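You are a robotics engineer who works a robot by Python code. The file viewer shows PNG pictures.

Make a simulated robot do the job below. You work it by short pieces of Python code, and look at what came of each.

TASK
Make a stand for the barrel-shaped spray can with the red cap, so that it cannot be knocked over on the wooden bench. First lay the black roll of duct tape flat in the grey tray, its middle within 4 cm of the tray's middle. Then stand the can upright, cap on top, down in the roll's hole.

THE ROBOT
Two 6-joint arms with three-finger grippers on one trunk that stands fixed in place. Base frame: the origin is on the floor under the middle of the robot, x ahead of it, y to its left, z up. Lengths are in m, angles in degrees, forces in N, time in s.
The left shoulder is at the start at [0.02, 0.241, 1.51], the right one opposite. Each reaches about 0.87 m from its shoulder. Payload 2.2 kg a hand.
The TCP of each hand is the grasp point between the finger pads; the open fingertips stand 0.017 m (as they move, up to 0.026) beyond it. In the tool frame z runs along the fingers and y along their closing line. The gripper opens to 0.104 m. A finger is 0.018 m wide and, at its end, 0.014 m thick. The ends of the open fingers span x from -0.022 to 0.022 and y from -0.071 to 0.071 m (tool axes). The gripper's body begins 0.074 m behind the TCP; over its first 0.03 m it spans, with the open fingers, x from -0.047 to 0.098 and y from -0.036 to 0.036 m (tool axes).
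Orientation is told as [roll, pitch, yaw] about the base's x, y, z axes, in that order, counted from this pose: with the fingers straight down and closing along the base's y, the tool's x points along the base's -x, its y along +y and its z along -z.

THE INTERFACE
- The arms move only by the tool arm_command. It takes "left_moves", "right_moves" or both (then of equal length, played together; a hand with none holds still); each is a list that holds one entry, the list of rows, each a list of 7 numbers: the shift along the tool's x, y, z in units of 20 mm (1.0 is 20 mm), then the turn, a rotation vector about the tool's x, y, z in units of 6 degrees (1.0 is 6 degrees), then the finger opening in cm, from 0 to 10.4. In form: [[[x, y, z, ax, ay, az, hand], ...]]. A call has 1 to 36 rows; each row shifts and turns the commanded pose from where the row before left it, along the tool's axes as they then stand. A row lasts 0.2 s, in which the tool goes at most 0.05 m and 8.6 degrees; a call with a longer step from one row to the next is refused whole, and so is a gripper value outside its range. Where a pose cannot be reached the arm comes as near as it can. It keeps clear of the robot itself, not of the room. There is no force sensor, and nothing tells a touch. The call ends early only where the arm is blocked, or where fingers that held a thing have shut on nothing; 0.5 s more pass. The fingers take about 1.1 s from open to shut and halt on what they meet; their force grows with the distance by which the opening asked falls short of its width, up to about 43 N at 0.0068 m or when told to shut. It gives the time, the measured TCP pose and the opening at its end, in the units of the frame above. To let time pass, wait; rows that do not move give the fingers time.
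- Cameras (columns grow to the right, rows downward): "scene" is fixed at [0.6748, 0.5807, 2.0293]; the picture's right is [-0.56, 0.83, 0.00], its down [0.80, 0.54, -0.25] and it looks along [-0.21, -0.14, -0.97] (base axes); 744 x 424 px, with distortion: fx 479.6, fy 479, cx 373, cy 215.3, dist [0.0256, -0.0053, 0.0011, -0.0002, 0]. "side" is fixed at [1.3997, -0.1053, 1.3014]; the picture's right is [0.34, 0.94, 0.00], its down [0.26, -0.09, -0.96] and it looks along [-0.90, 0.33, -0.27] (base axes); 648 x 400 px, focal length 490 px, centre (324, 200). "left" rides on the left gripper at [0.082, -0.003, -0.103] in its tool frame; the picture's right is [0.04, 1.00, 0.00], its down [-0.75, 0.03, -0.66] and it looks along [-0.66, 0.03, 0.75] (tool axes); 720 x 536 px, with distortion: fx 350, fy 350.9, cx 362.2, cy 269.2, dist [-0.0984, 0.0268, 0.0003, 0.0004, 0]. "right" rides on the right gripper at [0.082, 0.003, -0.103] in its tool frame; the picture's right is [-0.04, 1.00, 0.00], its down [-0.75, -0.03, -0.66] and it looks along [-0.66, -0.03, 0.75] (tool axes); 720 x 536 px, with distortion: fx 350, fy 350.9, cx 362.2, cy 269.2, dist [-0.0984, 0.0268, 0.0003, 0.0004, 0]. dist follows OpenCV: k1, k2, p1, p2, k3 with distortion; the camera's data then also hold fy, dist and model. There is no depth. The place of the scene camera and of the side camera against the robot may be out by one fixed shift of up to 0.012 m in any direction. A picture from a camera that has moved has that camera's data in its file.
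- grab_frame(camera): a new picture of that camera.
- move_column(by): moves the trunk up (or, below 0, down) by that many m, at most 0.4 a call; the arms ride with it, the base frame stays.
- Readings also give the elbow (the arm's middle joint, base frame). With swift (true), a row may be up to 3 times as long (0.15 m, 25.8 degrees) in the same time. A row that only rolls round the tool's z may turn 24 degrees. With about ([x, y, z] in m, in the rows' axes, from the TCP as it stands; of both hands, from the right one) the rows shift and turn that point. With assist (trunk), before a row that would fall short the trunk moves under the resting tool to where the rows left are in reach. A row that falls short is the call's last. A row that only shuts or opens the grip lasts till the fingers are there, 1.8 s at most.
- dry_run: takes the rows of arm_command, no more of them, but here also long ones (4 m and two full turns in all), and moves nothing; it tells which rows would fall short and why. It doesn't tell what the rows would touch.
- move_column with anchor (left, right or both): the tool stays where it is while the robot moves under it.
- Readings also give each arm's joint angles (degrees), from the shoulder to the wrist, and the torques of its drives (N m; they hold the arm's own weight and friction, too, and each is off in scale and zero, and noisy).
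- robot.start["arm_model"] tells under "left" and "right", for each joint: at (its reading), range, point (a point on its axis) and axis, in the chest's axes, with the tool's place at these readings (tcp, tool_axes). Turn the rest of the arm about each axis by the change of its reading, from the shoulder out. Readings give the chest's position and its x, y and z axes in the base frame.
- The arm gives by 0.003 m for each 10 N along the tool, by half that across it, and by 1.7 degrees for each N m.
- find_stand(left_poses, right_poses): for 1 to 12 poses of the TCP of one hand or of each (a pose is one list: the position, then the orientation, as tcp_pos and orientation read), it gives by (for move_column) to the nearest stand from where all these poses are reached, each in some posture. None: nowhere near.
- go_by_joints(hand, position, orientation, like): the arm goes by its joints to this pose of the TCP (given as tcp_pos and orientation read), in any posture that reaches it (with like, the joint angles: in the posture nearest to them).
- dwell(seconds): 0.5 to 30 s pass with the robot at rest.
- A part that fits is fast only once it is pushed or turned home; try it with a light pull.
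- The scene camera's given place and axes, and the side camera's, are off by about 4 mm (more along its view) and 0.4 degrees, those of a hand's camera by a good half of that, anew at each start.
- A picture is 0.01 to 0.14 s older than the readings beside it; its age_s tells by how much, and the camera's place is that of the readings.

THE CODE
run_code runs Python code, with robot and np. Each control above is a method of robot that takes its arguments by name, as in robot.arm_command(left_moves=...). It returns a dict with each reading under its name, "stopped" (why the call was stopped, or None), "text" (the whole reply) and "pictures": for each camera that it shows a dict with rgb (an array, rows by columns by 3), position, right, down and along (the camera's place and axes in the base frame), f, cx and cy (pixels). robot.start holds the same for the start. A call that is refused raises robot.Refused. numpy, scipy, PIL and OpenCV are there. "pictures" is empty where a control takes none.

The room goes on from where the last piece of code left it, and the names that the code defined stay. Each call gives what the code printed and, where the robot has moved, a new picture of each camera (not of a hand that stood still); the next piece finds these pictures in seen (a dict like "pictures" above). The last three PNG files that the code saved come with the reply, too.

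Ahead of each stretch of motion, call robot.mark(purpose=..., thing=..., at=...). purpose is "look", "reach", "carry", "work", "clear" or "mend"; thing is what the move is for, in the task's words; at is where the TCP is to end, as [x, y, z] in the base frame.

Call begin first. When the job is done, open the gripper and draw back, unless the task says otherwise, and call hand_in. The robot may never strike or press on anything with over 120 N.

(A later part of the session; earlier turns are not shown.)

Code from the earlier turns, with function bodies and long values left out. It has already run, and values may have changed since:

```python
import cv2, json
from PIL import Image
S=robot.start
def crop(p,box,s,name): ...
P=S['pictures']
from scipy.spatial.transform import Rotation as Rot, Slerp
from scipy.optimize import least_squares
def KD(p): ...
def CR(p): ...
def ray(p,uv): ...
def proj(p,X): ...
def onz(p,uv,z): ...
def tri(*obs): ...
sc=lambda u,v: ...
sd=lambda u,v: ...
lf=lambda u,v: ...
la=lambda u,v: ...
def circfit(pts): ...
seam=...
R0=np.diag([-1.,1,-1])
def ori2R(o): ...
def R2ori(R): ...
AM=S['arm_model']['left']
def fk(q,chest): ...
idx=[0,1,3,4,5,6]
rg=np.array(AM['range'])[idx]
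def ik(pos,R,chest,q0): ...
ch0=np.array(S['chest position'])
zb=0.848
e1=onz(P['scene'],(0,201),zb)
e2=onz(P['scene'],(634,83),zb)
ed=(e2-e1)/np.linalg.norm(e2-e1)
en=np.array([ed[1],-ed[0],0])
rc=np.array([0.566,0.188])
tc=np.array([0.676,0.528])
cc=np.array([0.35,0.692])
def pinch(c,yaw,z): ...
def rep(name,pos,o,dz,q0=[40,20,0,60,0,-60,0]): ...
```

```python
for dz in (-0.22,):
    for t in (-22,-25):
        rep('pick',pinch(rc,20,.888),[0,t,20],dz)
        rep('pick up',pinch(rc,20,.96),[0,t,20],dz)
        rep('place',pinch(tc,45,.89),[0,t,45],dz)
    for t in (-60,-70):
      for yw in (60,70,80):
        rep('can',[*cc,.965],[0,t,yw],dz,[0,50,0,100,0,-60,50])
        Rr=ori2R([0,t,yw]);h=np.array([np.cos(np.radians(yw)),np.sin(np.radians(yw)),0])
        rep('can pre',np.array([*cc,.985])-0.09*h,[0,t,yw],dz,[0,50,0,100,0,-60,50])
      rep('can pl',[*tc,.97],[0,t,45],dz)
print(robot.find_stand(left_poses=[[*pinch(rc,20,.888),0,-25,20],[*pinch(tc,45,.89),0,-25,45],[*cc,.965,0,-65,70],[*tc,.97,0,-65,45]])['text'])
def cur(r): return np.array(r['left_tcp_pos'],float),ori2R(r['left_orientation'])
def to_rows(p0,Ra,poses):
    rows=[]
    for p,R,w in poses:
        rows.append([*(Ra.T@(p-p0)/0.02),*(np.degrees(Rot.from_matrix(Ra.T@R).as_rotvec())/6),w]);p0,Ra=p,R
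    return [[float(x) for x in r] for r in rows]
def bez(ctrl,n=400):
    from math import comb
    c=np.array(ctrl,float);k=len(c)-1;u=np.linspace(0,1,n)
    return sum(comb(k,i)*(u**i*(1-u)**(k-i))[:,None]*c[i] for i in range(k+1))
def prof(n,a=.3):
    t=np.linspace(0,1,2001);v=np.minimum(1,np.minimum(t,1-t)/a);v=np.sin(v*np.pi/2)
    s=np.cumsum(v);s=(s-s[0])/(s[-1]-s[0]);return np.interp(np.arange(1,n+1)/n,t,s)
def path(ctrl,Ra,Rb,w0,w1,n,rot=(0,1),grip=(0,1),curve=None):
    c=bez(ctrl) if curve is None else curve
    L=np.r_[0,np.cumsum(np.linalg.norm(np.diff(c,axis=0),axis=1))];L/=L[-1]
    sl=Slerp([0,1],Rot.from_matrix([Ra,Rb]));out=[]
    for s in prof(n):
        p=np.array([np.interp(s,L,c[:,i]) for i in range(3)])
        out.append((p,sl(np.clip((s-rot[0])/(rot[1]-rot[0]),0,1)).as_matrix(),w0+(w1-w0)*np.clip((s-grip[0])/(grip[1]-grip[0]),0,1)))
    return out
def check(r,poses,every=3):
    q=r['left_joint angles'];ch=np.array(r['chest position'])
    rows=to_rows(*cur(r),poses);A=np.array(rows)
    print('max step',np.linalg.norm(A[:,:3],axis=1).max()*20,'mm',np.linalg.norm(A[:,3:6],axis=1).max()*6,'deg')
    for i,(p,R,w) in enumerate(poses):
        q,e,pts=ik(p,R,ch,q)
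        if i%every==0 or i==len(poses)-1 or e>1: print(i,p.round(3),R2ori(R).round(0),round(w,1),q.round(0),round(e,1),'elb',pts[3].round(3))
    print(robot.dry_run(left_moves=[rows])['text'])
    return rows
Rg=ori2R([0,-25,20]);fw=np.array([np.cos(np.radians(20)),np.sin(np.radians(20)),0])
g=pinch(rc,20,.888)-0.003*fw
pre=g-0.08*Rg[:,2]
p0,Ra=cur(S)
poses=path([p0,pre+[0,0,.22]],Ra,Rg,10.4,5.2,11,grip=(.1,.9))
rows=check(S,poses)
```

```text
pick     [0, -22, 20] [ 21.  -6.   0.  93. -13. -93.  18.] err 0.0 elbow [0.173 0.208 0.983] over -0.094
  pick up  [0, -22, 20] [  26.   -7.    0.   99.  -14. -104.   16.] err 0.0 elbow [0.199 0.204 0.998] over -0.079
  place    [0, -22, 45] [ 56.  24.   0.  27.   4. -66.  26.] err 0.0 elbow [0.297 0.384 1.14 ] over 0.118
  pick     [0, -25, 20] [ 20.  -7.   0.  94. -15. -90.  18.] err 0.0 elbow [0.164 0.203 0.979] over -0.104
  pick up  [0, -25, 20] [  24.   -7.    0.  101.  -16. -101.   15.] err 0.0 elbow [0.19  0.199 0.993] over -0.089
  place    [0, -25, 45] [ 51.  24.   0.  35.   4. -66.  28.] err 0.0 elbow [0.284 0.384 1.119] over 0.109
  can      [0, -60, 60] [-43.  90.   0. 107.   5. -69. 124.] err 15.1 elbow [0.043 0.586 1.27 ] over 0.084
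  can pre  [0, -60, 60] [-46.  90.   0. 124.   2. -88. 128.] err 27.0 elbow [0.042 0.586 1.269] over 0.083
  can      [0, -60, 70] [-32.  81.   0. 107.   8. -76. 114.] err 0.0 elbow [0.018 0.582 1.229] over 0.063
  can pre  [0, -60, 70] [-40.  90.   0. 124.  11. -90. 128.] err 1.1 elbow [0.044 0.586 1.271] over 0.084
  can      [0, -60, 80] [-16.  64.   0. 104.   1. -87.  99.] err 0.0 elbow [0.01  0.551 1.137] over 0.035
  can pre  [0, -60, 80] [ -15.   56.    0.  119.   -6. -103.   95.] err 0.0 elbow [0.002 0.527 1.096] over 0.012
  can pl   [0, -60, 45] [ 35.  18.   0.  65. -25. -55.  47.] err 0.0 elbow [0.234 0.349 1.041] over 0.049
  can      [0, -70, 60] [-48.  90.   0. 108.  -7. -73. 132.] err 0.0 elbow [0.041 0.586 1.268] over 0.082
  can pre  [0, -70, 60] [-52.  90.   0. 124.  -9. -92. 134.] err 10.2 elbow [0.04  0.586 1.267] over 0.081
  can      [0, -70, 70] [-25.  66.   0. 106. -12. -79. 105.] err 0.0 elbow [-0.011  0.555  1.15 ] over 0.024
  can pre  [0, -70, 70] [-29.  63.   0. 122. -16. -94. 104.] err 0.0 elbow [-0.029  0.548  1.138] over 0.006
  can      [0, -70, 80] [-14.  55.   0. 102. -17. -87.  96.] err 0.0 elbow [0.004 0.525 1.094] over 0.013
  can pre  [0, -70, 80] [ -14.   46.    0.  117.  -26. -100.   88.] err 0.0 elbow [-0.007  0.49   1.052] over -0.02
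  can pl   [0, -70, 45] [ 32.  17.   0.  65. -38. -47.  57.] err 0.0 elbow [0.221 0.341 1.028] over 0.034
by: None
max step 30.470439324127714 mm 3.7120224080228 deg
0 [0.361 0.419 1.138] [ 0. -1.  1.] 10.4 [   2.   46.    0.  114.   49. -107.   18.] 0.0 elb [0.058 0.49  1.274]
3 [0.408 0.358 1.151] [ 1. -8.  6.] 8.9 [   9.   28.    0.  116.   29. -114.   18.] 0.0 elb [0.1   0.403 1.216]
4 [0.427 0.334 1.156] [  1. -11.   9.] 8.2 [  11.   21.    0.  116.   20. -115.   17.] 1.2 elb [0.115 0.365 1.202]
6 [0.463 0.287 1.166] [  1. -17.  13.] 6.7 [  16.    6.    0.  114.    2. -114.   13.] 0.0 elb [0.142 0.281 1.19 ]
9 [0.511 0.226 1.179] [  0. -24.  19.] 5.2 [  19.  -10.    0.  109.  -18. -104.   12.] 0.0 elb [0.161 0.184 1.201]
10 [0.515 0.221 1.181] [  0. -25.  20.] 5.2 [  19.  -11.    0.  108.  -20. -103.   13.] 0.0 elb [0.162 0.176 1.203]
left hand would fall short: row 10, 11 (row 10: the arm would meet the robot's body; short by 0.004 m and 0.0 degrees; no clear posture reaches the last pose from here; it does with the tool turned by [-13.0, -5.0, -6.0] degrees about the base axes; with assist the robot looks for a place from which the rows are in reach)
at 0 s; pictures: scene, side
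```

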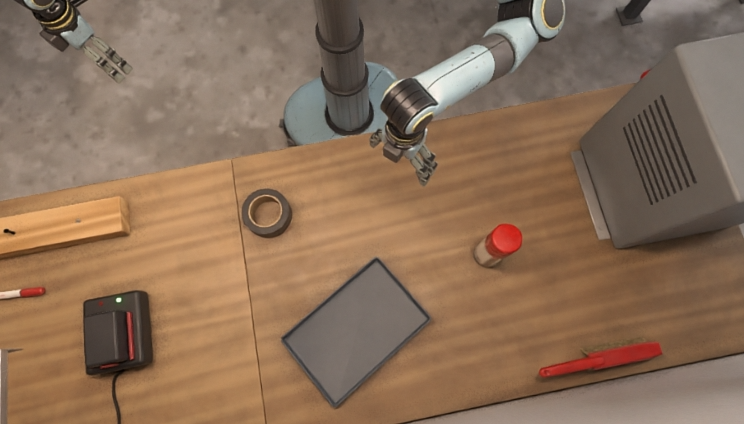

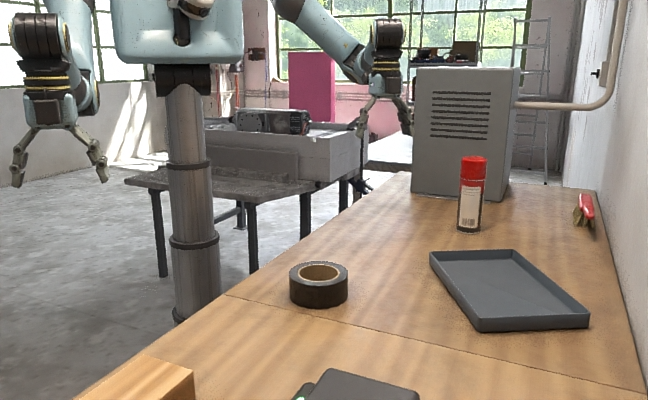

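```python
DZ=0.23
Rg=ori2R([0,-25,0]);fw=np.array([1.,0,0])
g=pinch(rc,0,.888)-0.003*fw
pre=g-0.08*Rg[:,2]
hv=lambda yw:np.array([np.cos(np.radians(yw)),np.sin(np.radians(yw)),0])
keys=[(pre,[0,-25,0]),(g,[0,-25,0]),(g+[0,0.02,.07],[0,-25,0]),(pinch(tc,40,.95),[0,-25,40]),(pinch(tc,40,.89),[0,-25,40]),(pinch(tc,40,.96),[0,-25,40]),
 (np.array([*cc,.99])-.11*hv(75),[0,-65,75]),([*cc,.965],[0,-65,75]),([*cc,1.04],[0,-65,75]),([*tc,1.04],[0,-65,35]),([*tc,.968],[0,-65,35]),(np.array([*tc,1.02])-.13*hv(35),[0,-65,35])]
allp=[];pp,Rp=cur(S)
for p,o in keys:
    p=np.array(p)+[0,0,DZ];R=ori2R(o);sl=Slerp([0,1],Rot.from_matrix([Rp,R]))
    for s in (1/3,2/3,1): allp.append((pp+(p-pp)*s,sl(s).as_matrix(),8))
    pp,Rp=p,R
_=check(S,allp,1)
poses=path([p0,pre+[0,0,DZ]],Ra,Rg,10.4,5.2,11,rot=(0,.8),grip=(.1,.9))
rows=check(S,poses,1)
```

```text
max step 121.64246334602441 mm 17.55794314531234 deg
0 [0.414 0.362 1.155] [-0. -8.  0.] 8 [  10.   30.    0.  115.   33. -113.   13.] 0.0 elb [0.103 0.414 1.223]
1 [0.472 0.299 1.173] [ -0. -17.   0.] 8 [  17.   13.    0.  113.   14. -112.    5.] 0.0 elb [0.147 0.321 1.199]
2 [0.529 0.236 1.191] [  0. -25.   0.] 8 [  22.   -1.    0.  108.   -1. -105.   -0.] 0.0 elb [0.177 0.234 1.203]
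3 [0.54  0.236 1.166] [  0. -25.   0.] 8 [  21.   -1.    0.  104.   -1. -100.   -0.] 0.0 elb [0.174 0.235 1.202]
4 [0.552 0.236 1.142] [  0. -25.   0.] 8 [ 21.  -1.   0.  99.  -1. -95.  -0.] 0.0 elb [0.173 0.236 1.201]
5 [0.563 0.236 1.118] [  0. -25.   0.] 8 [ 21.  -1.   0.  94.  -1. -90.  -0.] 0.0 elb [0.174 0.236 1.202]
6 [0.563 0.243 1.141] [  0. -25.   0.] 8 [ 23.   0.   0.  96.   0. -94.   0.] 0.0 elb [0.182 0.243 1.206]
7 [0.563 0.249 1.165] [  0. -25.   0.] 8 [ 24.   1.   0.  98.   1. -98.   0.] 0.0 elb [0.191 0.25  1.211]
8 [0.563 0.256 1.188] [  0. -25.   0.] 8 [  26.    2.    0.  100.    2. -101.    0.] 0.0 elb [0.2   0.257 1.217]
9 [0.59  0.359 1.185] [  0. -25.  13.] 8 [ 31.  15.   0.  90.   9. -96.  12.] 0.0 elb [0.216 0.331 1.241]
10 [0.618 0.462 1.183] [ -0. -25.  27.] 8 [ 38.  23.   0.  74.  11. -89.  18.] 0.0 elb [0.238 0.376 1.279]
11 [0.645 0.565 1.18 ] [  0. -25.  40.] 8 [ 51.  27.   0.  46.   8. -77.  22.] 0.0 elb [0.279 0.398 1.343]
12 [0.645 0.565 1.16 ] [ -0. -25.  40.] 8 [ 51.  26.   0.  44.   7. -74.  22.] 0.0 elb [0.279 0.396 1.341]
13 [0.645 0.565 1.14 ] [ -0. -25.  40.] 8 [ 51.  26.   0.  40.   7. -71.  22.] 0.0 elb [0.28  0.393 1.34 ]
14 [0.645 0.565 1.12 ] [ -0. -25.  40.] 8 [ 51.  25.   0.  36.   7. -67.  22.] 0.0 elb [0.282 0.39  1.341]
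15 [0.645 0.565 1.143] [ -0. -25.  40.] 8 [ 51.  26.   0.  41.   7. -71.  22.] 0.0 elb [0.279 0.393 1.34 ]
16 [0.645 0.565 1.167] [ -0. -25.  40.] 8 [ 51.  27.   0.  45.   7. -75.  22.] 0.0 elb [0.279 0.396 1.341]
17 [0.645 0.565 1.19 ] [ -0. -25.  40.] 8 [ 52.  27.   0.  48.   8. -79.  22.] 0.0 elb [0.279 0.399 1.345]
18 [0.537 0.572 1.2  ] [  4. -38.  49.] 8 [ 24.  36.   0.  89.   5. -88.  44.] 0.0 elb [0.16  0.443 1.267]
19 [0.429 0.579 1.21 ] [  4. -52.  60.] 8 [  1.  46.   0. 112.  -2. -93.  69.] 0.0 elb [0.056 0.491 1.274]
20 [0.322 0.586 1.22 ] [  0. -65.  75.] 8 [ -21.   58.    0.  125.  -12. -103.   97.] 0.0 elb [-0.016  0.535  1.332]
21 [0.331 0.621 1.212] [ -0. -65.  75.] 8 [-23.  64.   0. 119.  -6. -97. 102.] 0.0 elb [-0.008  0.552  1.362]
22 [0.341 0.657 1.203] [ -0. -65.  75.] 8 [-23.  68.   0. 113.  -3. -91. 105.] 0.0 elb [-0.002  0.56   1.379]
23 [0.35  0.692 1.195] [ -0. -65.  75.] 8 [-22.  68.   0. 106.  -3. -84. 104.] 0.0 elb [0.002 0.561 1.38 ]
24 [0.35  0.692 1.22 ] [ -0. -65.  75.] 8 [-27.  78.   0. 109.   5. -85. 112.] 0.0 elb [0.017 0.579 1.436]
25 [0.35  0.692 1.245] [ -0. -65.  75.] 8 [-32.  90.   0. 110.  14. -86. 121.] 5.6 elb [0.047 0.586 1.494]
26 [0.35  0.692 1.27 ] [ -0. -65.  75.] 8 [-28.  90.   0. 111.  15. -89. 117.] 14.0 elb [0.048 0.586 1.496]
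27 [0.459 0.637 1.27 ] [  0. -65.  62.] 8 [-49. 126.   0. 107.  27. -68. 143.] 0.0 elb [0.191 0.522 1.619]
28 [0.567 0.583 1.27 ] [ -0. -65.  48.] 8 [-58. 145.   0.  96.  29. -53. 152.] 0.0 elb [0.275 0.441 1.632]
29 [0.676 0.528 1.27 ] [  0. -65.  35.] 8 [-62. 147.   0.  84.   5. -35. 164.] 41.4 elb [0.289 0.429 1.619]
30 [0.676 0.528 1.246] [  0. -65.  35.] 8 [-65. 147.   0.  83.   2. -35. 168.] 45.7 elb [0.295 0.429 1.604]
31 [0.676 0.528 1.222] [  0. -65.  35.] 8 [-66. 147.   0.  83.   2. -34. 169.] 51.9 elb [0.296 0.429 1.6  ]
32 [0.676 0.528 1.198] [  0. -65.  35.] 8 [-66. 147.   0.  84.   3. -33. 168.] 62.8 elb [0.296 0.429 1.6  ]
33 [0.641 0.503 1.215] [  0. -65.  35.] 8 [-66. 147.   0.  91.   1. -43. 169.] 45.5 elb [0.296 0.429 1.6  ]
34 [0.605 0.478 1.233] [  0. -65.  35.] 8 [-61. 147.   0. 101.   5. -50. 165.] 37.9 elb [0.287 0.429 1.624]
35 [0.57  0.453 1.25 ] [  0. -65.  35.] 8 [-56. 147.   0. 111.   8. -57. 162.] 33.1 elb [0.277 0.429 1.645]
left hand would fall short: row 26, 27 (row 26: the arm can't take that pose from this posture; short by 0.016 m and 0.0 degrees; another posture of the arm reaches the last pose; with assist the robot looks for a place from which the rows are in reach)
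max step 30.380335141603837 mm 3.633036406890355 deg
0 [0.361 0.419 1.138] [-0. -1.  0.] 10.4 [   1.   46.    0.  114.   49. -107.   18.] 0.0 elb [0.057 0.491 1.275]
1 [0.374 0.405 1.143] [-0. -3.  0.] 10.4 [   3.   43.    0.  114.   46. -108.   17.] 0.0 elb [0.066 0.476 1.261]
2 [0.393 0.385 1.148] [-0. -7.  0.] 9.7 [   6.   37.    0.  115.   40. -109.   16.] 0.0 elb [0.08  0.451 1.242]
3 [0.413 0.363 1.154] [ -0. -10.   0.] 8.9 [   8.   31.    0.  116.   34. -110.   14.] 0.0 elb [0.094 0.421 1.225]
4 [0.433 0.341 1.161] [ -0. -14.   0.] 8.2 [  11.   25.    0.  116.   27. -110.   12.] 0.0 elb [0.109 0.39  1.211]
5 [0.453 0.319 1.167] [ -0. -17.   0.] 7.4 [  13.   19.    0.  116.   21. -110.    9.] 0.0 elb [0.122 0.356 1.201]
6 [0.473 0.297 1.173] [ -0. -21.   0.] 6.7 [  14.   14.    0.  115.   14. -108.    6.] 0.0 elb [0.133 0.323 1.195]
7 [0.493 0.275 1.179] [ -0. -25.   0.] 5.9 [  16.    8.    0.  114.    8. -105.    3.] 0.0 elb [0.143 0.29  1.192]
8 [0.512 0.255 1.185] [  0. -25.   0.] 5.2 [  19.    3.    0.  111.    3. -105.    1.] 0.0 elb [0.16  0.26  1.196]
9 [0.525 0.241 1.189] [  0. -25.   0.] 5.2 [  21.   -0.    0.  109.   -0. -105.   -0.] 0.0 elb [0.173 0.241 1.201]
10 [0.529 0.236 1.191] [  0. -25.   0.] 5.2 [  22.   -1.    0.  108.   -1. -105.   -0.] 0.0 elb [0.177 0.234 1.203]
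every row is in reach
at 0 s; pictures: scene, side
```

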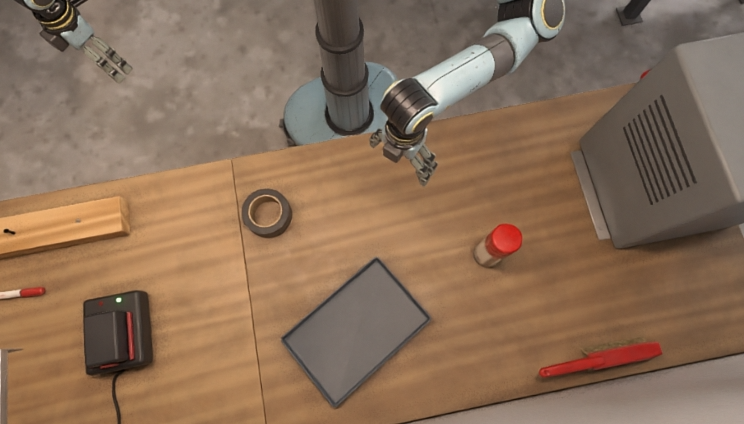

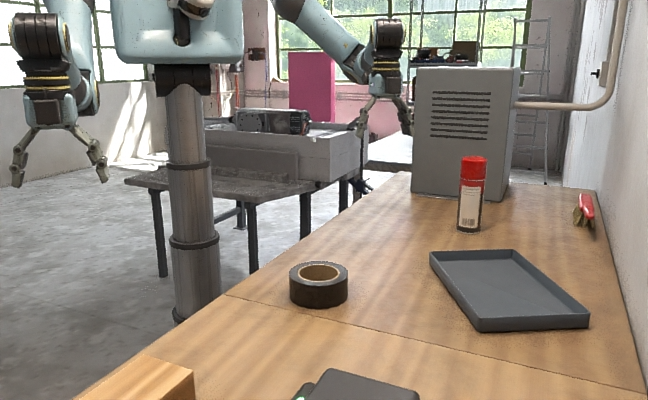

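```python
robot.mark(purpose='reach',thing='black roll of duct tape',at=[float(x) for x in g])
r=robot.arm_command(left_moves=[rows]);print(r['stopped'],r['left_tcp_pos'],r['left_orientation'],r['left_width'],r['chest position'],list(r['pictures']))
V1=r['pictures']
if r['stopped'] is None:
    r=robot.move_column(by=-DZ);print(r['text'])
```

```text
None [0.5291, 0.238, 1.1893] [-0.1, -24.8, -0.1] 0.0524 [0.0016, 0.0014, 1.5102] []
t: 6.6
left_tcp_pos: [0.5287, 0.2364, 0.9613]
left_orientation: [0.0, -24.8, -0.1]
left_width: 0.0524
left_joint angles: [22.7, -0.8, 0.0, 109.5, -0.7, -105.7, -0.3]
left_joint torques: [16.49, 0.17, 0.0, 7.15, 0.01, 0.64, 0.1]
left_elbow: [0.178, 0.2372, 0.9737]
right_tcp_pos: [0.5147, -0.2398, 0.8876]
right_orientation: [-0.1, 0.0, 0.0]
right_width: 0.104
right_joint angles: [29.7, 0.0, 0.0, 87.1, 0.0, -115.3, 0.0]
right_joint torques: [16.44, 0.97, 1.01, 7.9, 0.1, -0.01, -0.08]
right_elbow: [0.216, -0.2416, 0.9939]
trunk travel left (down, up): [-0.472, 0.27]
chest position: [0.0064, -0.0004, 1.28]
chest axes: [[0.9996, 0.0, -0.0275], [0.0, 1.0, 0.0], [0.0275, 0.0, 0.9996]]
at 7 s; pictures: scene, right, left, side
```

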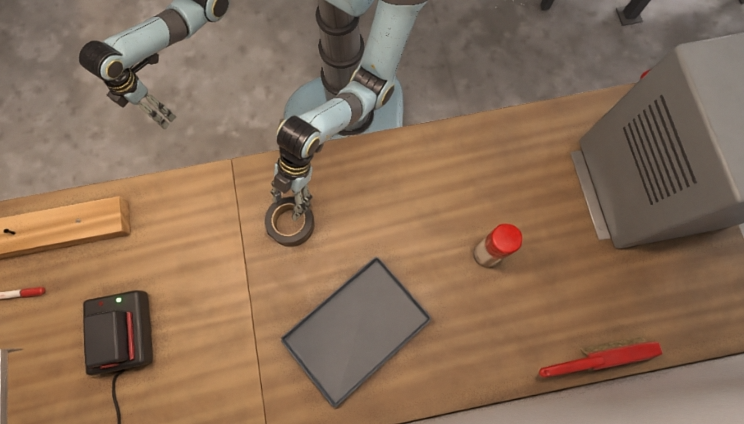

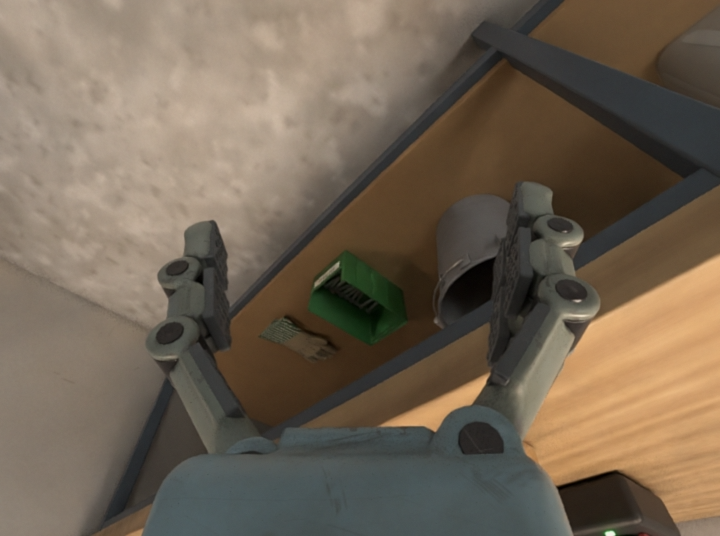

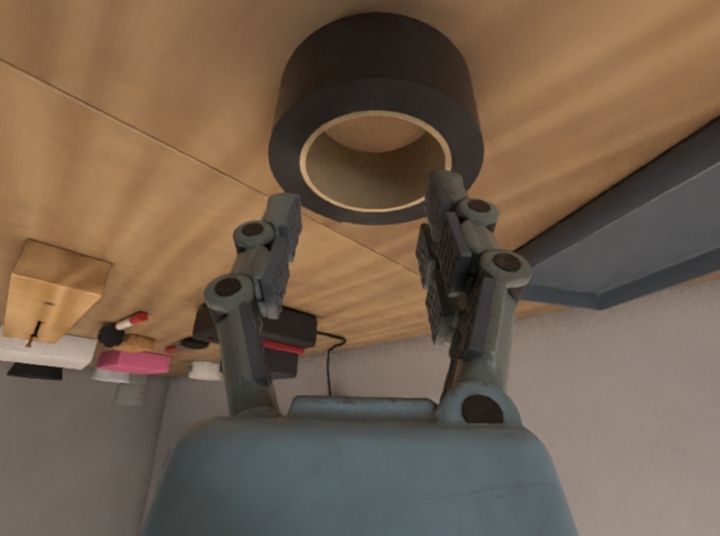

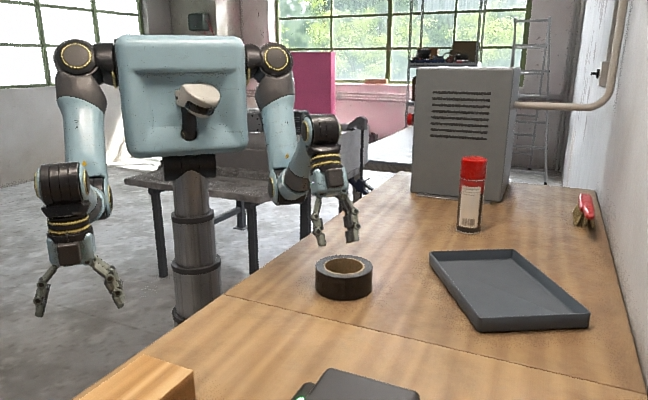

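```python
V2=dict(seen)
f=robot.grab_frame(camera='left');print(f.keys(), f.get('t'))
L2=f['pictures']['left']
print(np.abs(L2['rgb'].astype(float)-V2['left']['rgb']).mean())
crop(L2,(250,0,500,240),4,'a.png')
crop(V2['scene'],(245,170,335,260),9,'b.png')
crop(V2['side'],(290,190,400,310),8,'c.png')
```

```text
dict_keys(['stopped', 'text', 'taken', 'pictures']) None
4.745624309010503
at 7 s; pictures: a.png, b.png, c.png
```

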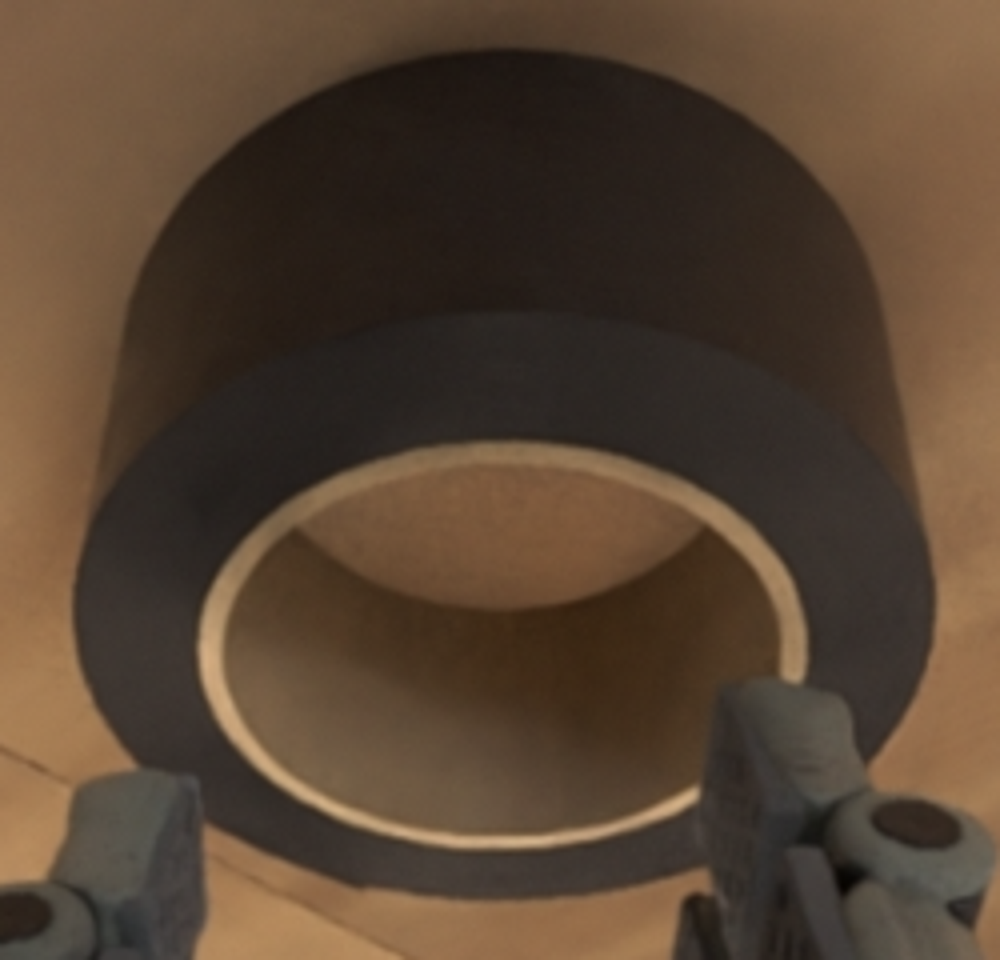

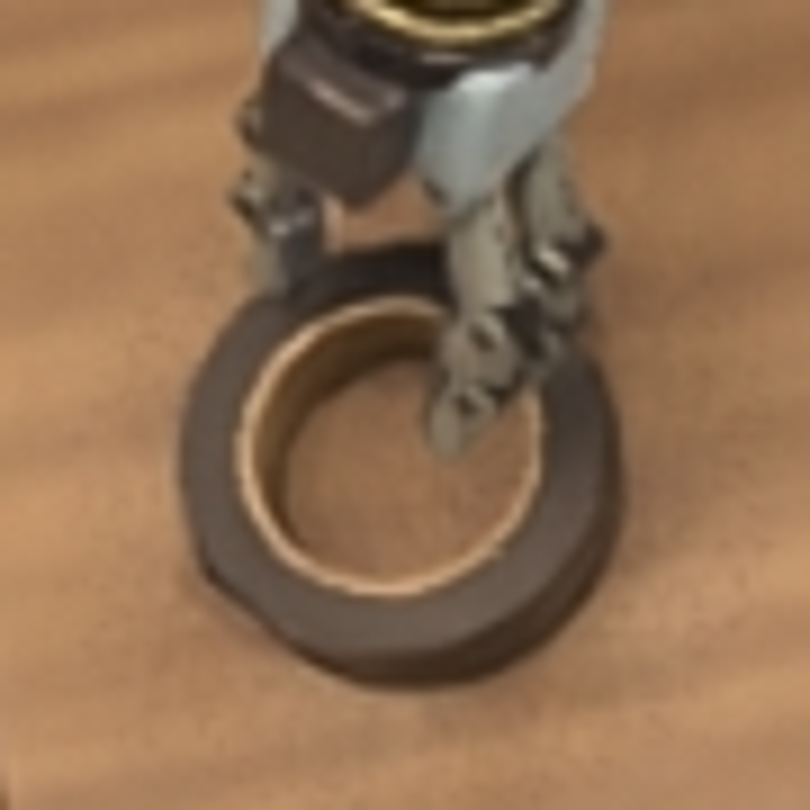

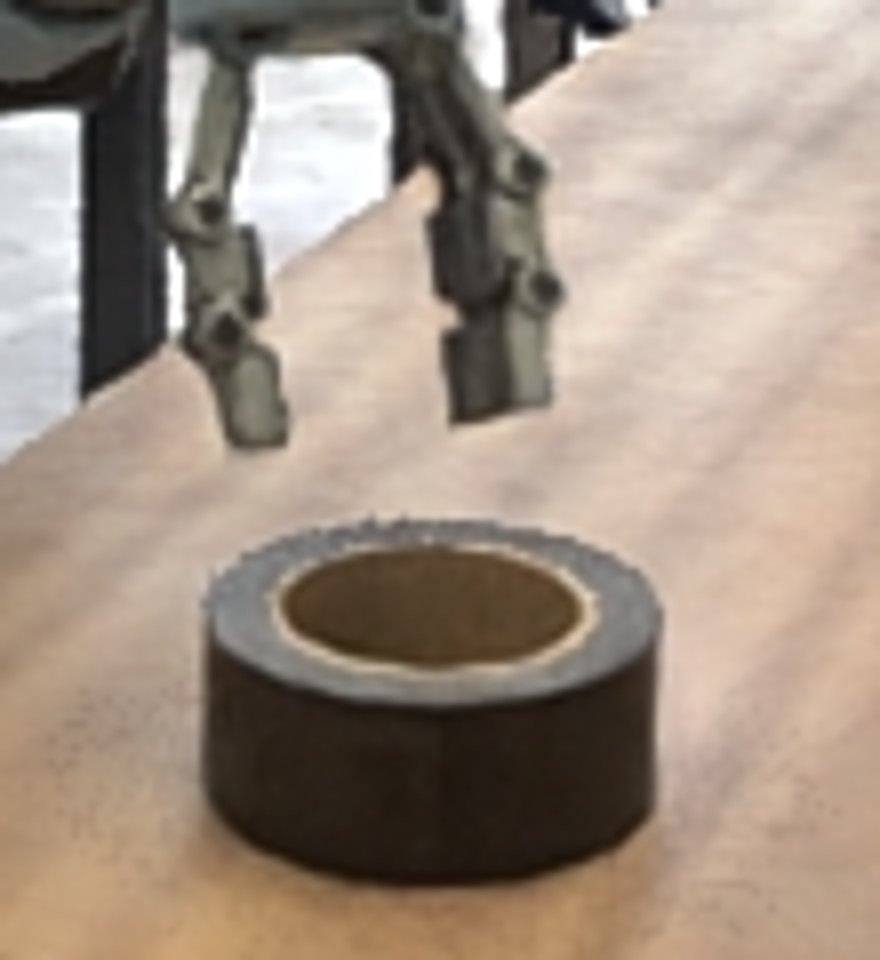

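```python
cp=lambda box,s,pts:[(box[0]+(u+.5)/s-.5,box[1]+(v+.5)/s-.5) for u,v in pts]
def darkline(p,pts,h=4):
    G=cv2.GaussianBlur(p['rgb'].astype(np.float32).mean(2),(0,0),.7);out=[]
    for u,v in pts:
        u=int(round(u));v=int(round(v));c=G[v-h:v+h+1,u];k=int(np.argmin(c[1:-1]))+1
        d=.5*(c[k-1]-c[k+1])/(c[k-1]-2*c[k]+c[k+1]);out.append((u,v-h+k+d))
    return out
s2=darkline(L2,[(u,60+u*133/262) for u in (10,50,100,150,200,250)])
s0=darkline(P['left'],[(u,195+(u-51.5)*52/83.5) for u in (60,80,100,120)]+[(u,307+(u-230)*86/152) for u in (250,280,310)])
sr=darkline(P['right'],[(u,68.5+(u-614)*151/73.5) for u in (620,635,650,665,680)],6)
for z in (.84,.845,.85,.855):
    print(z,[np.round([onz(p,q,z)@ed for q in s],4) for p,s in ((L2,s2),(P['left'],s0),(P['right'],sr))])
inn=cp((250,0),4,[(223,640),(240,580),(293,526),(400,476),(500,464),(620,480),(708,524),(765,590),(781,650),(690,792),(600,825),(500,836),(400,823),(300,778),(240,708)])
outt=cp((250,0),4,[(74,600),(100,510),(250,372),(500,311),(750,362),(910,505),(935,600),(890,738),(650,880),(500,898),(130,755)])
bot=cp((250,0),4,[(200,178),(300,101),(400,62),(510,48),(620,62),(720,103),(820,188)])
boti=cp((250,0),4,[(320,547),(400,592),(500,609),(600,593),(680,548)])
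for z in (.893,.896,.899,.902):
    print(z,circfit([onz(L2,q,z) for q in inn]),circfit([onz(L2,q,z) for q in outt]))
for z in (.842,.845,.848,.851):
    print(z,circfit([onz(L2,q,z) for q in boti]),circfit([onz(L2,q,z) for q in bot]))
print(tri((V2['scene'],cp((245,170),9,[(390,446)])[0]),(V2['side'],cp((290,190),8,[(433,606)])[0])))
```

```text
0.84 [array([-0.3604, -0.3604, -0.3605, -0.3606, -0.3608, -0.3616]), array([-0.3556, -0.3553, -0.3561, -0.3559, -0.356 , -0.3554, -0.3563]), array([-0.3499, -0.3502, -0.3507, -0.3516, -0.3517])]
0.845 [array([-0.354 , -0.3539, -0.354 , -0.3541, -0.3544, -0.3551]), array([-0.3499, -0.3497, -0.3504, -0.3502, -0.3503, -0.3497, -0.3506]), array([-0.3516, -0.3518, -0.3523, -0.3532, -0.3533])]
0.85 [array([-0.3475, -0.3475, -0.3476, -0.3477, -0.3479, -0.3487]), array([-0.3442, -0.344 , -0.3447, -0.3445, -0.3447, -0.344 , -0.3449]), array([-0.3532, -0.3535, -0.3539, -0.3548, -0.3549])]
0.855 [array([-0.3411, -0.3411, -0.3412, -0.3413, -0.3415, -0.3422]), array([-0.3385, -0.3383, -0.3391, -0.3388, -0.339 , -0.3383, -0.3392]), array([-0.3548, -0.3551, -0.3556, -0.3564, -0.3565])]
0.893 (array([0.5612, 0.2438, 0.0377]), np.float64(0.0009)) (array([0.5609, 0.2438, 0.0571]), np.float64(0.0005))
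0.896 (array([0.5577, 0.2436, 0.0368]), np.float64(0.0009)) (array([0.5574, 0.2435, 0.0558]), np.float64(0.0005))
0.899 (array([0.5541, 0.2433, 0.0359]), np.float64(0.0008)) (array([0.5538, 0.2433, 0.0544]), np.float64(0.0005))
0.902 (array([0.5506, 0.2431, 0.0351]), np.float64(0.0008)) (array([0.5503, 0.243 , 0.0531]), np.float64(0.0005))
0.842 (array([0.5635, 0.2441, 0.0387]), np.float64(0.0001)) (array([0.563 , 0.2437, 0.0577]), np.float64(0.0001))
0.845 (array([0.5609, 0.2439, 0.038 ]), np.float64(0.0001)) (array([0.5605, 0.2436, 0.0567]), np.float64(0.0001))
0.848 (array([0.5584, 0.2438, 0.0374]), np.float64(0.0001)) (array([0.5579, 0.2434, 0.0557]), np.float64(0.0001))
0.851 (array([0.5558, 0.2436, 0.0367]), np.float64(0.0001)) (array([0.5553, 0.2432, 0.0548]), np.float64(0.0001))
(array([0.5539, 0.2481, 0.9008]), [0.0043, 0.0043])
at 7 s; pictures: none, as the robot has not moved
```

```python
zb=0.846;rc=np.array([0.560,0.2437])
def fkc(r):
    return np.array(r['chest position']),np.array(r['chest axes']).T
def check(r,poses,every=3,dry=True):
    q=r['left_joint angles'];ch,Rc=fkc(r)
    rows=to_rows(*cur(r),poses);A=np.array(rows)
    print('max step',round(np.linalg.norm(A[:,:3],axis=1).max()*20,1),'mm',round(np.linalg.norm(A[:,3:6],axis=1).max()*6,1),'deg')
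    for i,(p,R,w) in enumerate(poses):
        q,e,pts=ik(Rc.T@(p-ch),Rc.T@R,np.zeros(3),q)
        if i%every==0 or i==len(poses)-1 or e>1: print(i,p.round(3),R2ori(R).round(0),round(w,1),q.round(0),round(e,1),'elb',(Rc@pts[3]+ch).round(3))
    if dry: print(robot.dry_run(left_moves=[rows])['text'])
    return rows
def show(r): print(r['stopped'],r['t'],r['left_tcp_pos'],r['left_orientation'],r['left_width'],r['left_joint torques'],r['chest position'])
g=np.array([rc[0]-0.003,rc[1]+0.047,0.886])
p0,Ra=cur(r)
poses=path([p0,[0.531,g[1],0.961],g-0.07*Rg[:,2],g],Ra,Rg,5.2,5.2,10)
rows=check(r,poses,1)
assert all(abs(p[1]-g[1])<0.006 for p,_,_ in poses if p[2]<0.933)
robot.mark(purpose='reach',thing='black roll of duct tape',at=[float(x) for x in g])
r=robot.arm_command(left_moves=[rows]);show(r)
```

```text
max step 15.2 mm 0.0 deg
0 [0.529 0.24  0.961] [  0. -25.  -0.] 5.2 [  23.   -0.    0.  109.    0. -106.   -0.] 0.0 elb [0.179 0.24  0.971]
1 [0.529 0.251 0.961] [  0. -25.  -0.] 5.2 [  23.    2.    0.  109.    2. -106.    1.] 0.0 elb [0.179 0.254 0.971]
2 [0.53  0.265 0.959] [  0. -25.  -0.] 5.2 [  23.    5.    0.  109.    5. -105.    2.] 0.0 elb [0.178 0.272 0.972]
3 [0.531 0.279 0.953] [  0. -25.  -0.] 5.2 [  22.    8.    0.  108.    8. -103.    2.] 0.0 elb [0.175 0.289 0.973]
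4 [0.535 0.287 0.941] [  0. -25.  -0.] 5.2 [  22.    9.    0.  106.   10. -101.    3.] 0.0 elb [0.171 0.296 0.972]
5 [0.54  0.29  0.927] [  0. -25.  -0.] 5.2 [ 21.   9.   0. 104.  10. -98.   2.] 0.0 elb [0.168 0.297 0.971]
6 [0.545 0.29  0.912] [  0. -25.  -0.] 5.2 [ 21.   9.   0. 101.   9. -95.   2.] 0.0 elb [0.167 0.296 0.97 ]
7 [0.551 0.291 0.899] [  0. -25.  -0.] 5.2 [ 21.   9.   0.  99.   9. -93.   1.] 0.0 elb [0.167 0.293 0.97 ]
8 [0.555 0.291 0.89 ] [  0. -25.  -0.] 5.2 [ 21.   9.   0.  97.   9. -91.   1.] 0.0 elb [0.168 0.292 0.97 ]
9 [0.557 0.291 0.886] [  0. -25.   0.] 5.2 [ 21.   8.   0.  96.   8. -90.   1.] 0.0 elb [0.168 0.291 0.97 ]
every row is in reach
None 9.0 [0.558, 0.2894, 0.8858] [0.1, -25.0, -0.1] 0.0524 [16.48, 3.01, -0.26, 8.45, 0.02, 0.74, 0.08] [0.0065, -0.0005, 1.28]
at 9 s; pictures: scene, left, side
```

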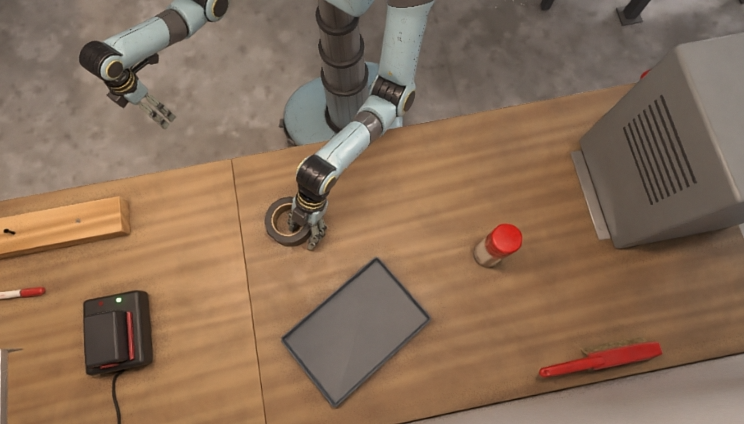

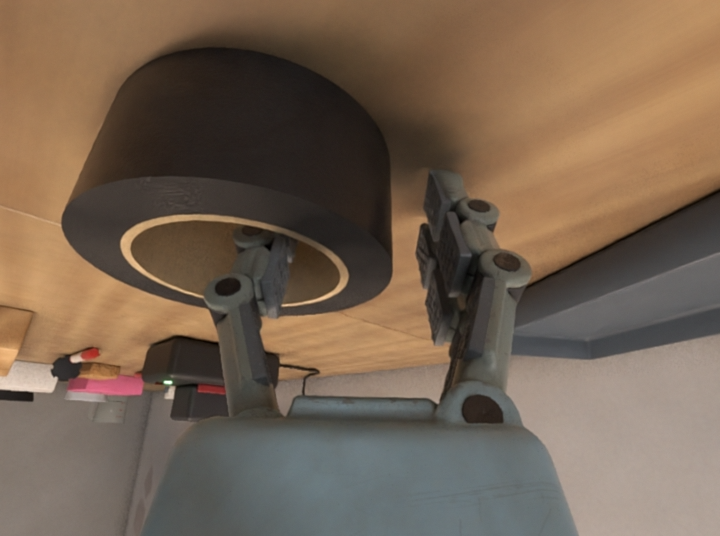

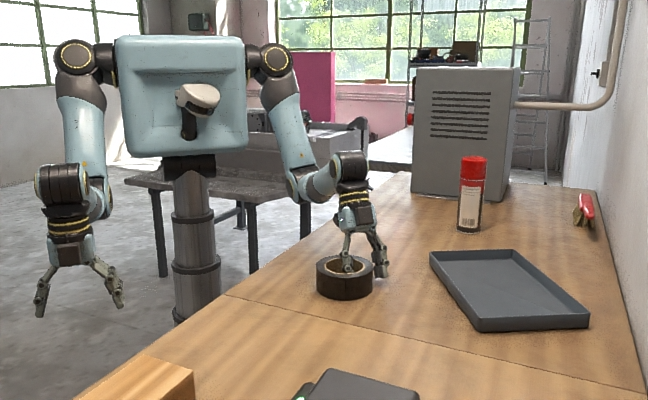

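```python
V3=dict(seen)
r=robot.arm_command(left_moves=[[[0,0,0,0,0,0,0.0]]]);show(r)
```

```text
None 10.6 [0.5581, 0.2897, 0.8855] [0.0, -25.0, 0.0] 0.0193 [16.38, 2.24, -0.15, 8.46, -0.01, 0.84, 0.02] [0.0066, -0.0003, 1.2799]
at 11 s; pictures: scene, left, side
```

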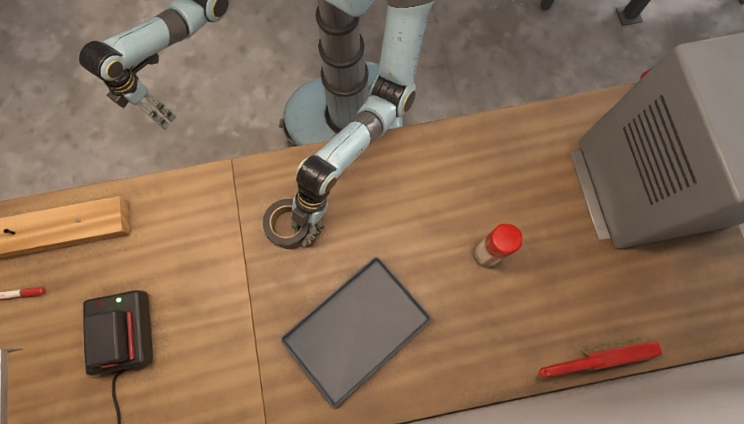

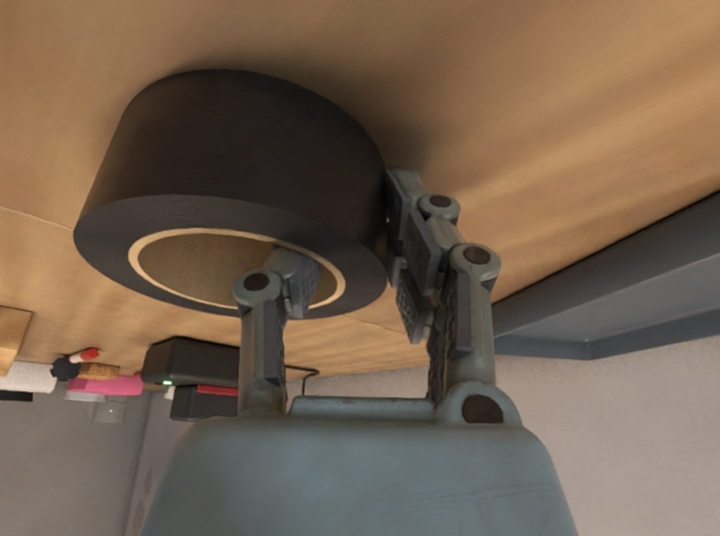

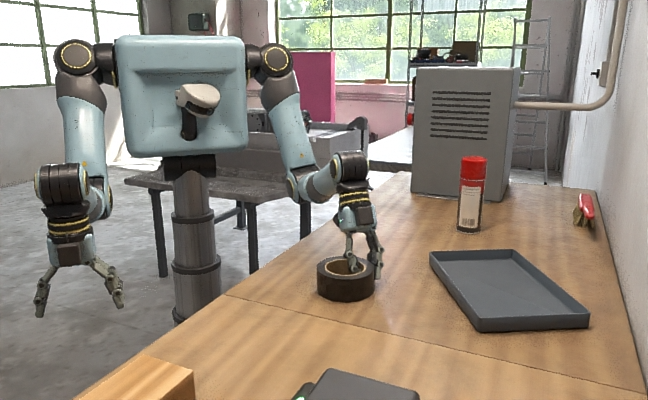

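```python
V4=dict(seen)
from scipy.ndimage import map_coordinates
def circ3(c,n,rad,ang):
    n=np.array(n,float)/np.linalg.norm(n);a=np.cross([0,1,0],n);a/=np.linalg.norm(a);b=np.cross(n,a)
    return np.array(c)+rad*(np.cos(ang)[:,None]*a+np.sin(ang)[:,None]*b)
def planepts(p,uvs,c,n):
    K,D=KD(p);nn=cv2.undistortPointsIter(np.array(uvs,float)[:,None],K,D,None,None,(3,50,1e-9))[:,0]
    d=np.c_[nn,np.ones(len(nn))]@CR(p);o=np.array(p['position'])
    return o+d*(((c-o)@n)/(d@n))[:,None]
def snap(p,c,n,rad,angs,mode,h=6):
    G=cv2.GaussianBlur(p['rgb'][...,0].astype(np.float32),(0,0),.8)
    a=np.radians(np.array(angs,float));U=proj(p,circ3(c,n,rad,a));T=proj(p,circ3(c,n,rad,a+.01))-U
    N=np.c_[T[:,1],-T[:,0]];N/=np.linalg.norm(N,axis=1)[:,None]
    N*=np.sign(((proj(p,circ3(c,n,rad*1.02,a))-U)*N).sum(1))[:,None]
    s=np.arange(-h,h+.01,.2);out=[]
    for u,m in zip(U,N):
        xy=u+s[:,None]*m;v=map_coordinates(G,[xy[:,1],xy[:,0]],order=3,prefilter=False)
        sc_=v if mode=='ridge' else np.gradient(v)*(1 if mode=='up' else -1)
        out.append(xy[np.argmax(sc_)])
    return np.array(out)
def fitroll(p,c0,ringang,botang,name=None,n0=(0,0),flat=False,RR=.0394,RO=.0564,H=.049):
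    x=np.r_[c0,n0]
    nv=lambda x:np.array([x[3],x[4],1])/np.linalg.norm([x[3],x[4],1])
    for h in (9,5,3):
        n=nv(x);A=snap(p,x[:3],n,RR,ringang,'ridge',h);B=snap(p,x[:3]-H*n,n,RO,botang,'up',h)
        def f(x):
            n=nv(x);c=x[:3]
            return np.r_[np.linalg.norm(planepts(p,A,c,n)-c,axis=1)-RR,np.linalg.norm(planepts(p,B,c-H*n,n)-(c-H*n),axis=1)-RO,x[3:]*(10 if flat else 0)]*1000
        s=least_squares(f,x,loss='cauchy',f_scale=.4,x_scale=[.001]*3+[.01]*2);x=s.x
    if name:
        im=cv2.resize(p['rgb'],None,fx=2,fy=2,interpolation=cv2.INTER_CUBIC);n=nv(x);aa=np.linspace(0,2*np.pi,90)
        for cc_,rr in ((x[:3],RR),(x[:3],RO),(x[:3]-H*n,RO)):
            for u in proj(p,circ3(cc_,n,rr,aa)): cv2.circle(im,(int(u[0]*2+1),int(u[1]*2+1)),1,(0,255,0),-1)
        for u in np.r_[A,B]: cv2.circle(im,(int(u[0]*2+1),int(u[1]*2+1)),2,(255,0,0),-1)
        Image.fromarray(im).save(name)
    print('top',x[:3].round(4),'tilt deg',np.degrees(x[3:]).round(1),'med res',np.median(np.abs(s.fun)).round(2))
    return x[:3],nv(x)
ra=np.r_[np.arange(35,345,6)];ba=np.arange(110,225,5)
fitroll(V3['left'],[.56,.2437,.895],ra,ba)
ct,nt=fitroll(V4['left'],[.567,.2417,.895],np.arange(50,345,6),ba,'a.png')
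print('tray near corner seen from hand:',tri((L2,(599,309)),lf(46,972)),onz(L2,(599,309),.876),onz(V4['left'],(590,359),.876))
for z in (.874,.878): print(z,[onz(*lf(*q),z).round(4) for q in ((222,574),(341,1024),(46,972))])
crop(V4['side'],(295,200,405,310),8,'c.png')
```

```text
top [0.5609 0.2444 0.8946] tilt deg [ 0.5 -0.1] med res 0.15
top [0.568  0.2434 0.8946] tilt deg [ 0.4 -0.2] med res 0.15
tray near corner seen from hand: (array([0.6481, 0.4073, 0.957 ]), [0.017, 0.017]) [0.84198584 0.57203252 0.876     ] [0.84153914 0.57453136 0.876     ]
0.874 [array([0.5128, 0.4702, 0.874 ]), array([0.8418, 0.5789, 0.874 ]), array([0.793 , 0.3944, 0.874 ])]
0.878 [array([0.5102, 0.4697, 0.878 ]), array([0.8356, 0.5772, 0.878 ]), array([0.7874, 0.3947, 0.878 ])]
at 11 s; pictures: a.png, c.png
```

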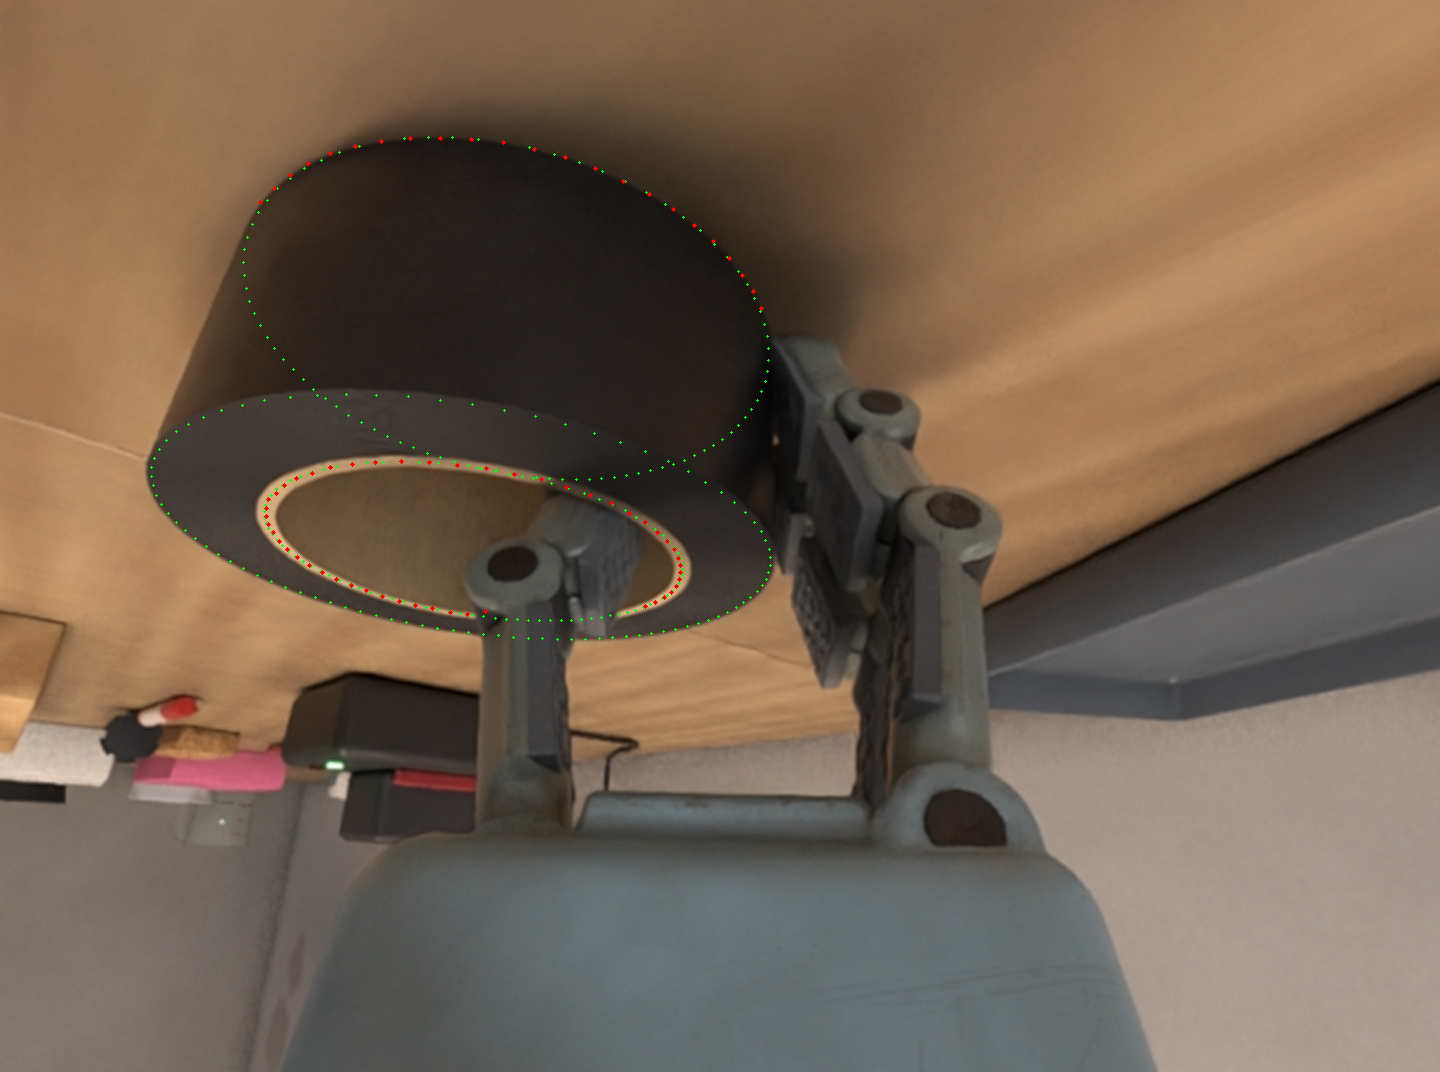

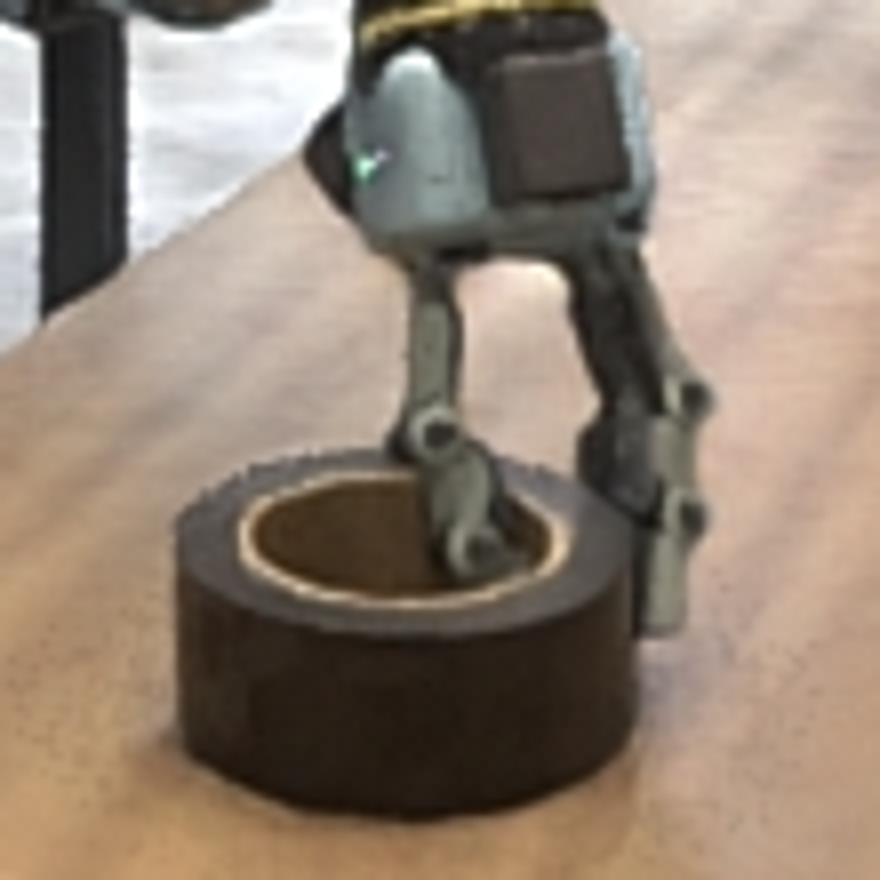

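```python
tc=np.array([0.675,0.524])
pg,Rgm=cur(r);c_tool=Rgm.T@(ct-pg);n_tool=Rgm.T@nt
robot.mark(purpose='carry',thing='black roll of duct tape',at=[0.638,0.553,0.889])
poses=path([pg,pg+[0,0,.05],pg+[.006,.02,.075]],Rgm,Rgm,0,0,6)
rows=check(r,poses)
r=robot.arm_command(left_moves=[rows]);show(r)
L=robot.grab_frame(camera='left')['pictures']['left']
p1,R1=cur(r)
ct1,nt1=fitroll(L,p1+R1@c_tool,np.arange(50,345,6),ba,'a.png')
```

```text
max step 16.9 mm 0.0 deg
0 [0.558 0.29  0.892] [  0. -25.   0.] 0.0 [ 22.   8.   0.  96.   8. -91.   1.] 0.0 elb [0.171 0.291 0.971]
3 [0.561 0.299 0.941] [  0. -25.   0.] 0.0 [ 25.  10.   0. 100.  11. -99.   2.] 0.0 elb [0.19  0.303 0.983]
5 [0.564 0.31  0.96 ] [  0. -25.   0.] 0.0 [  28.   13.    0.  100.   13. -101.    2.] 0.0 elb [0.2   0.315 0.992]
every row is in reach
None 12.4 [0.5632, 0.3113, 0.9603] [0.2, -25.2, -0.1] 0.0193 [18.44, 3.89, -0.24, 8.65, 0.07, 1.02, 0.16] [0.0068, -0.0003, 1.2799]
top [0.5738 0.2631 0.9684] tilt deg [ 0.1 -0.3] med res 0.13
at 12 s; pictures: scene, left, side, a.png
```

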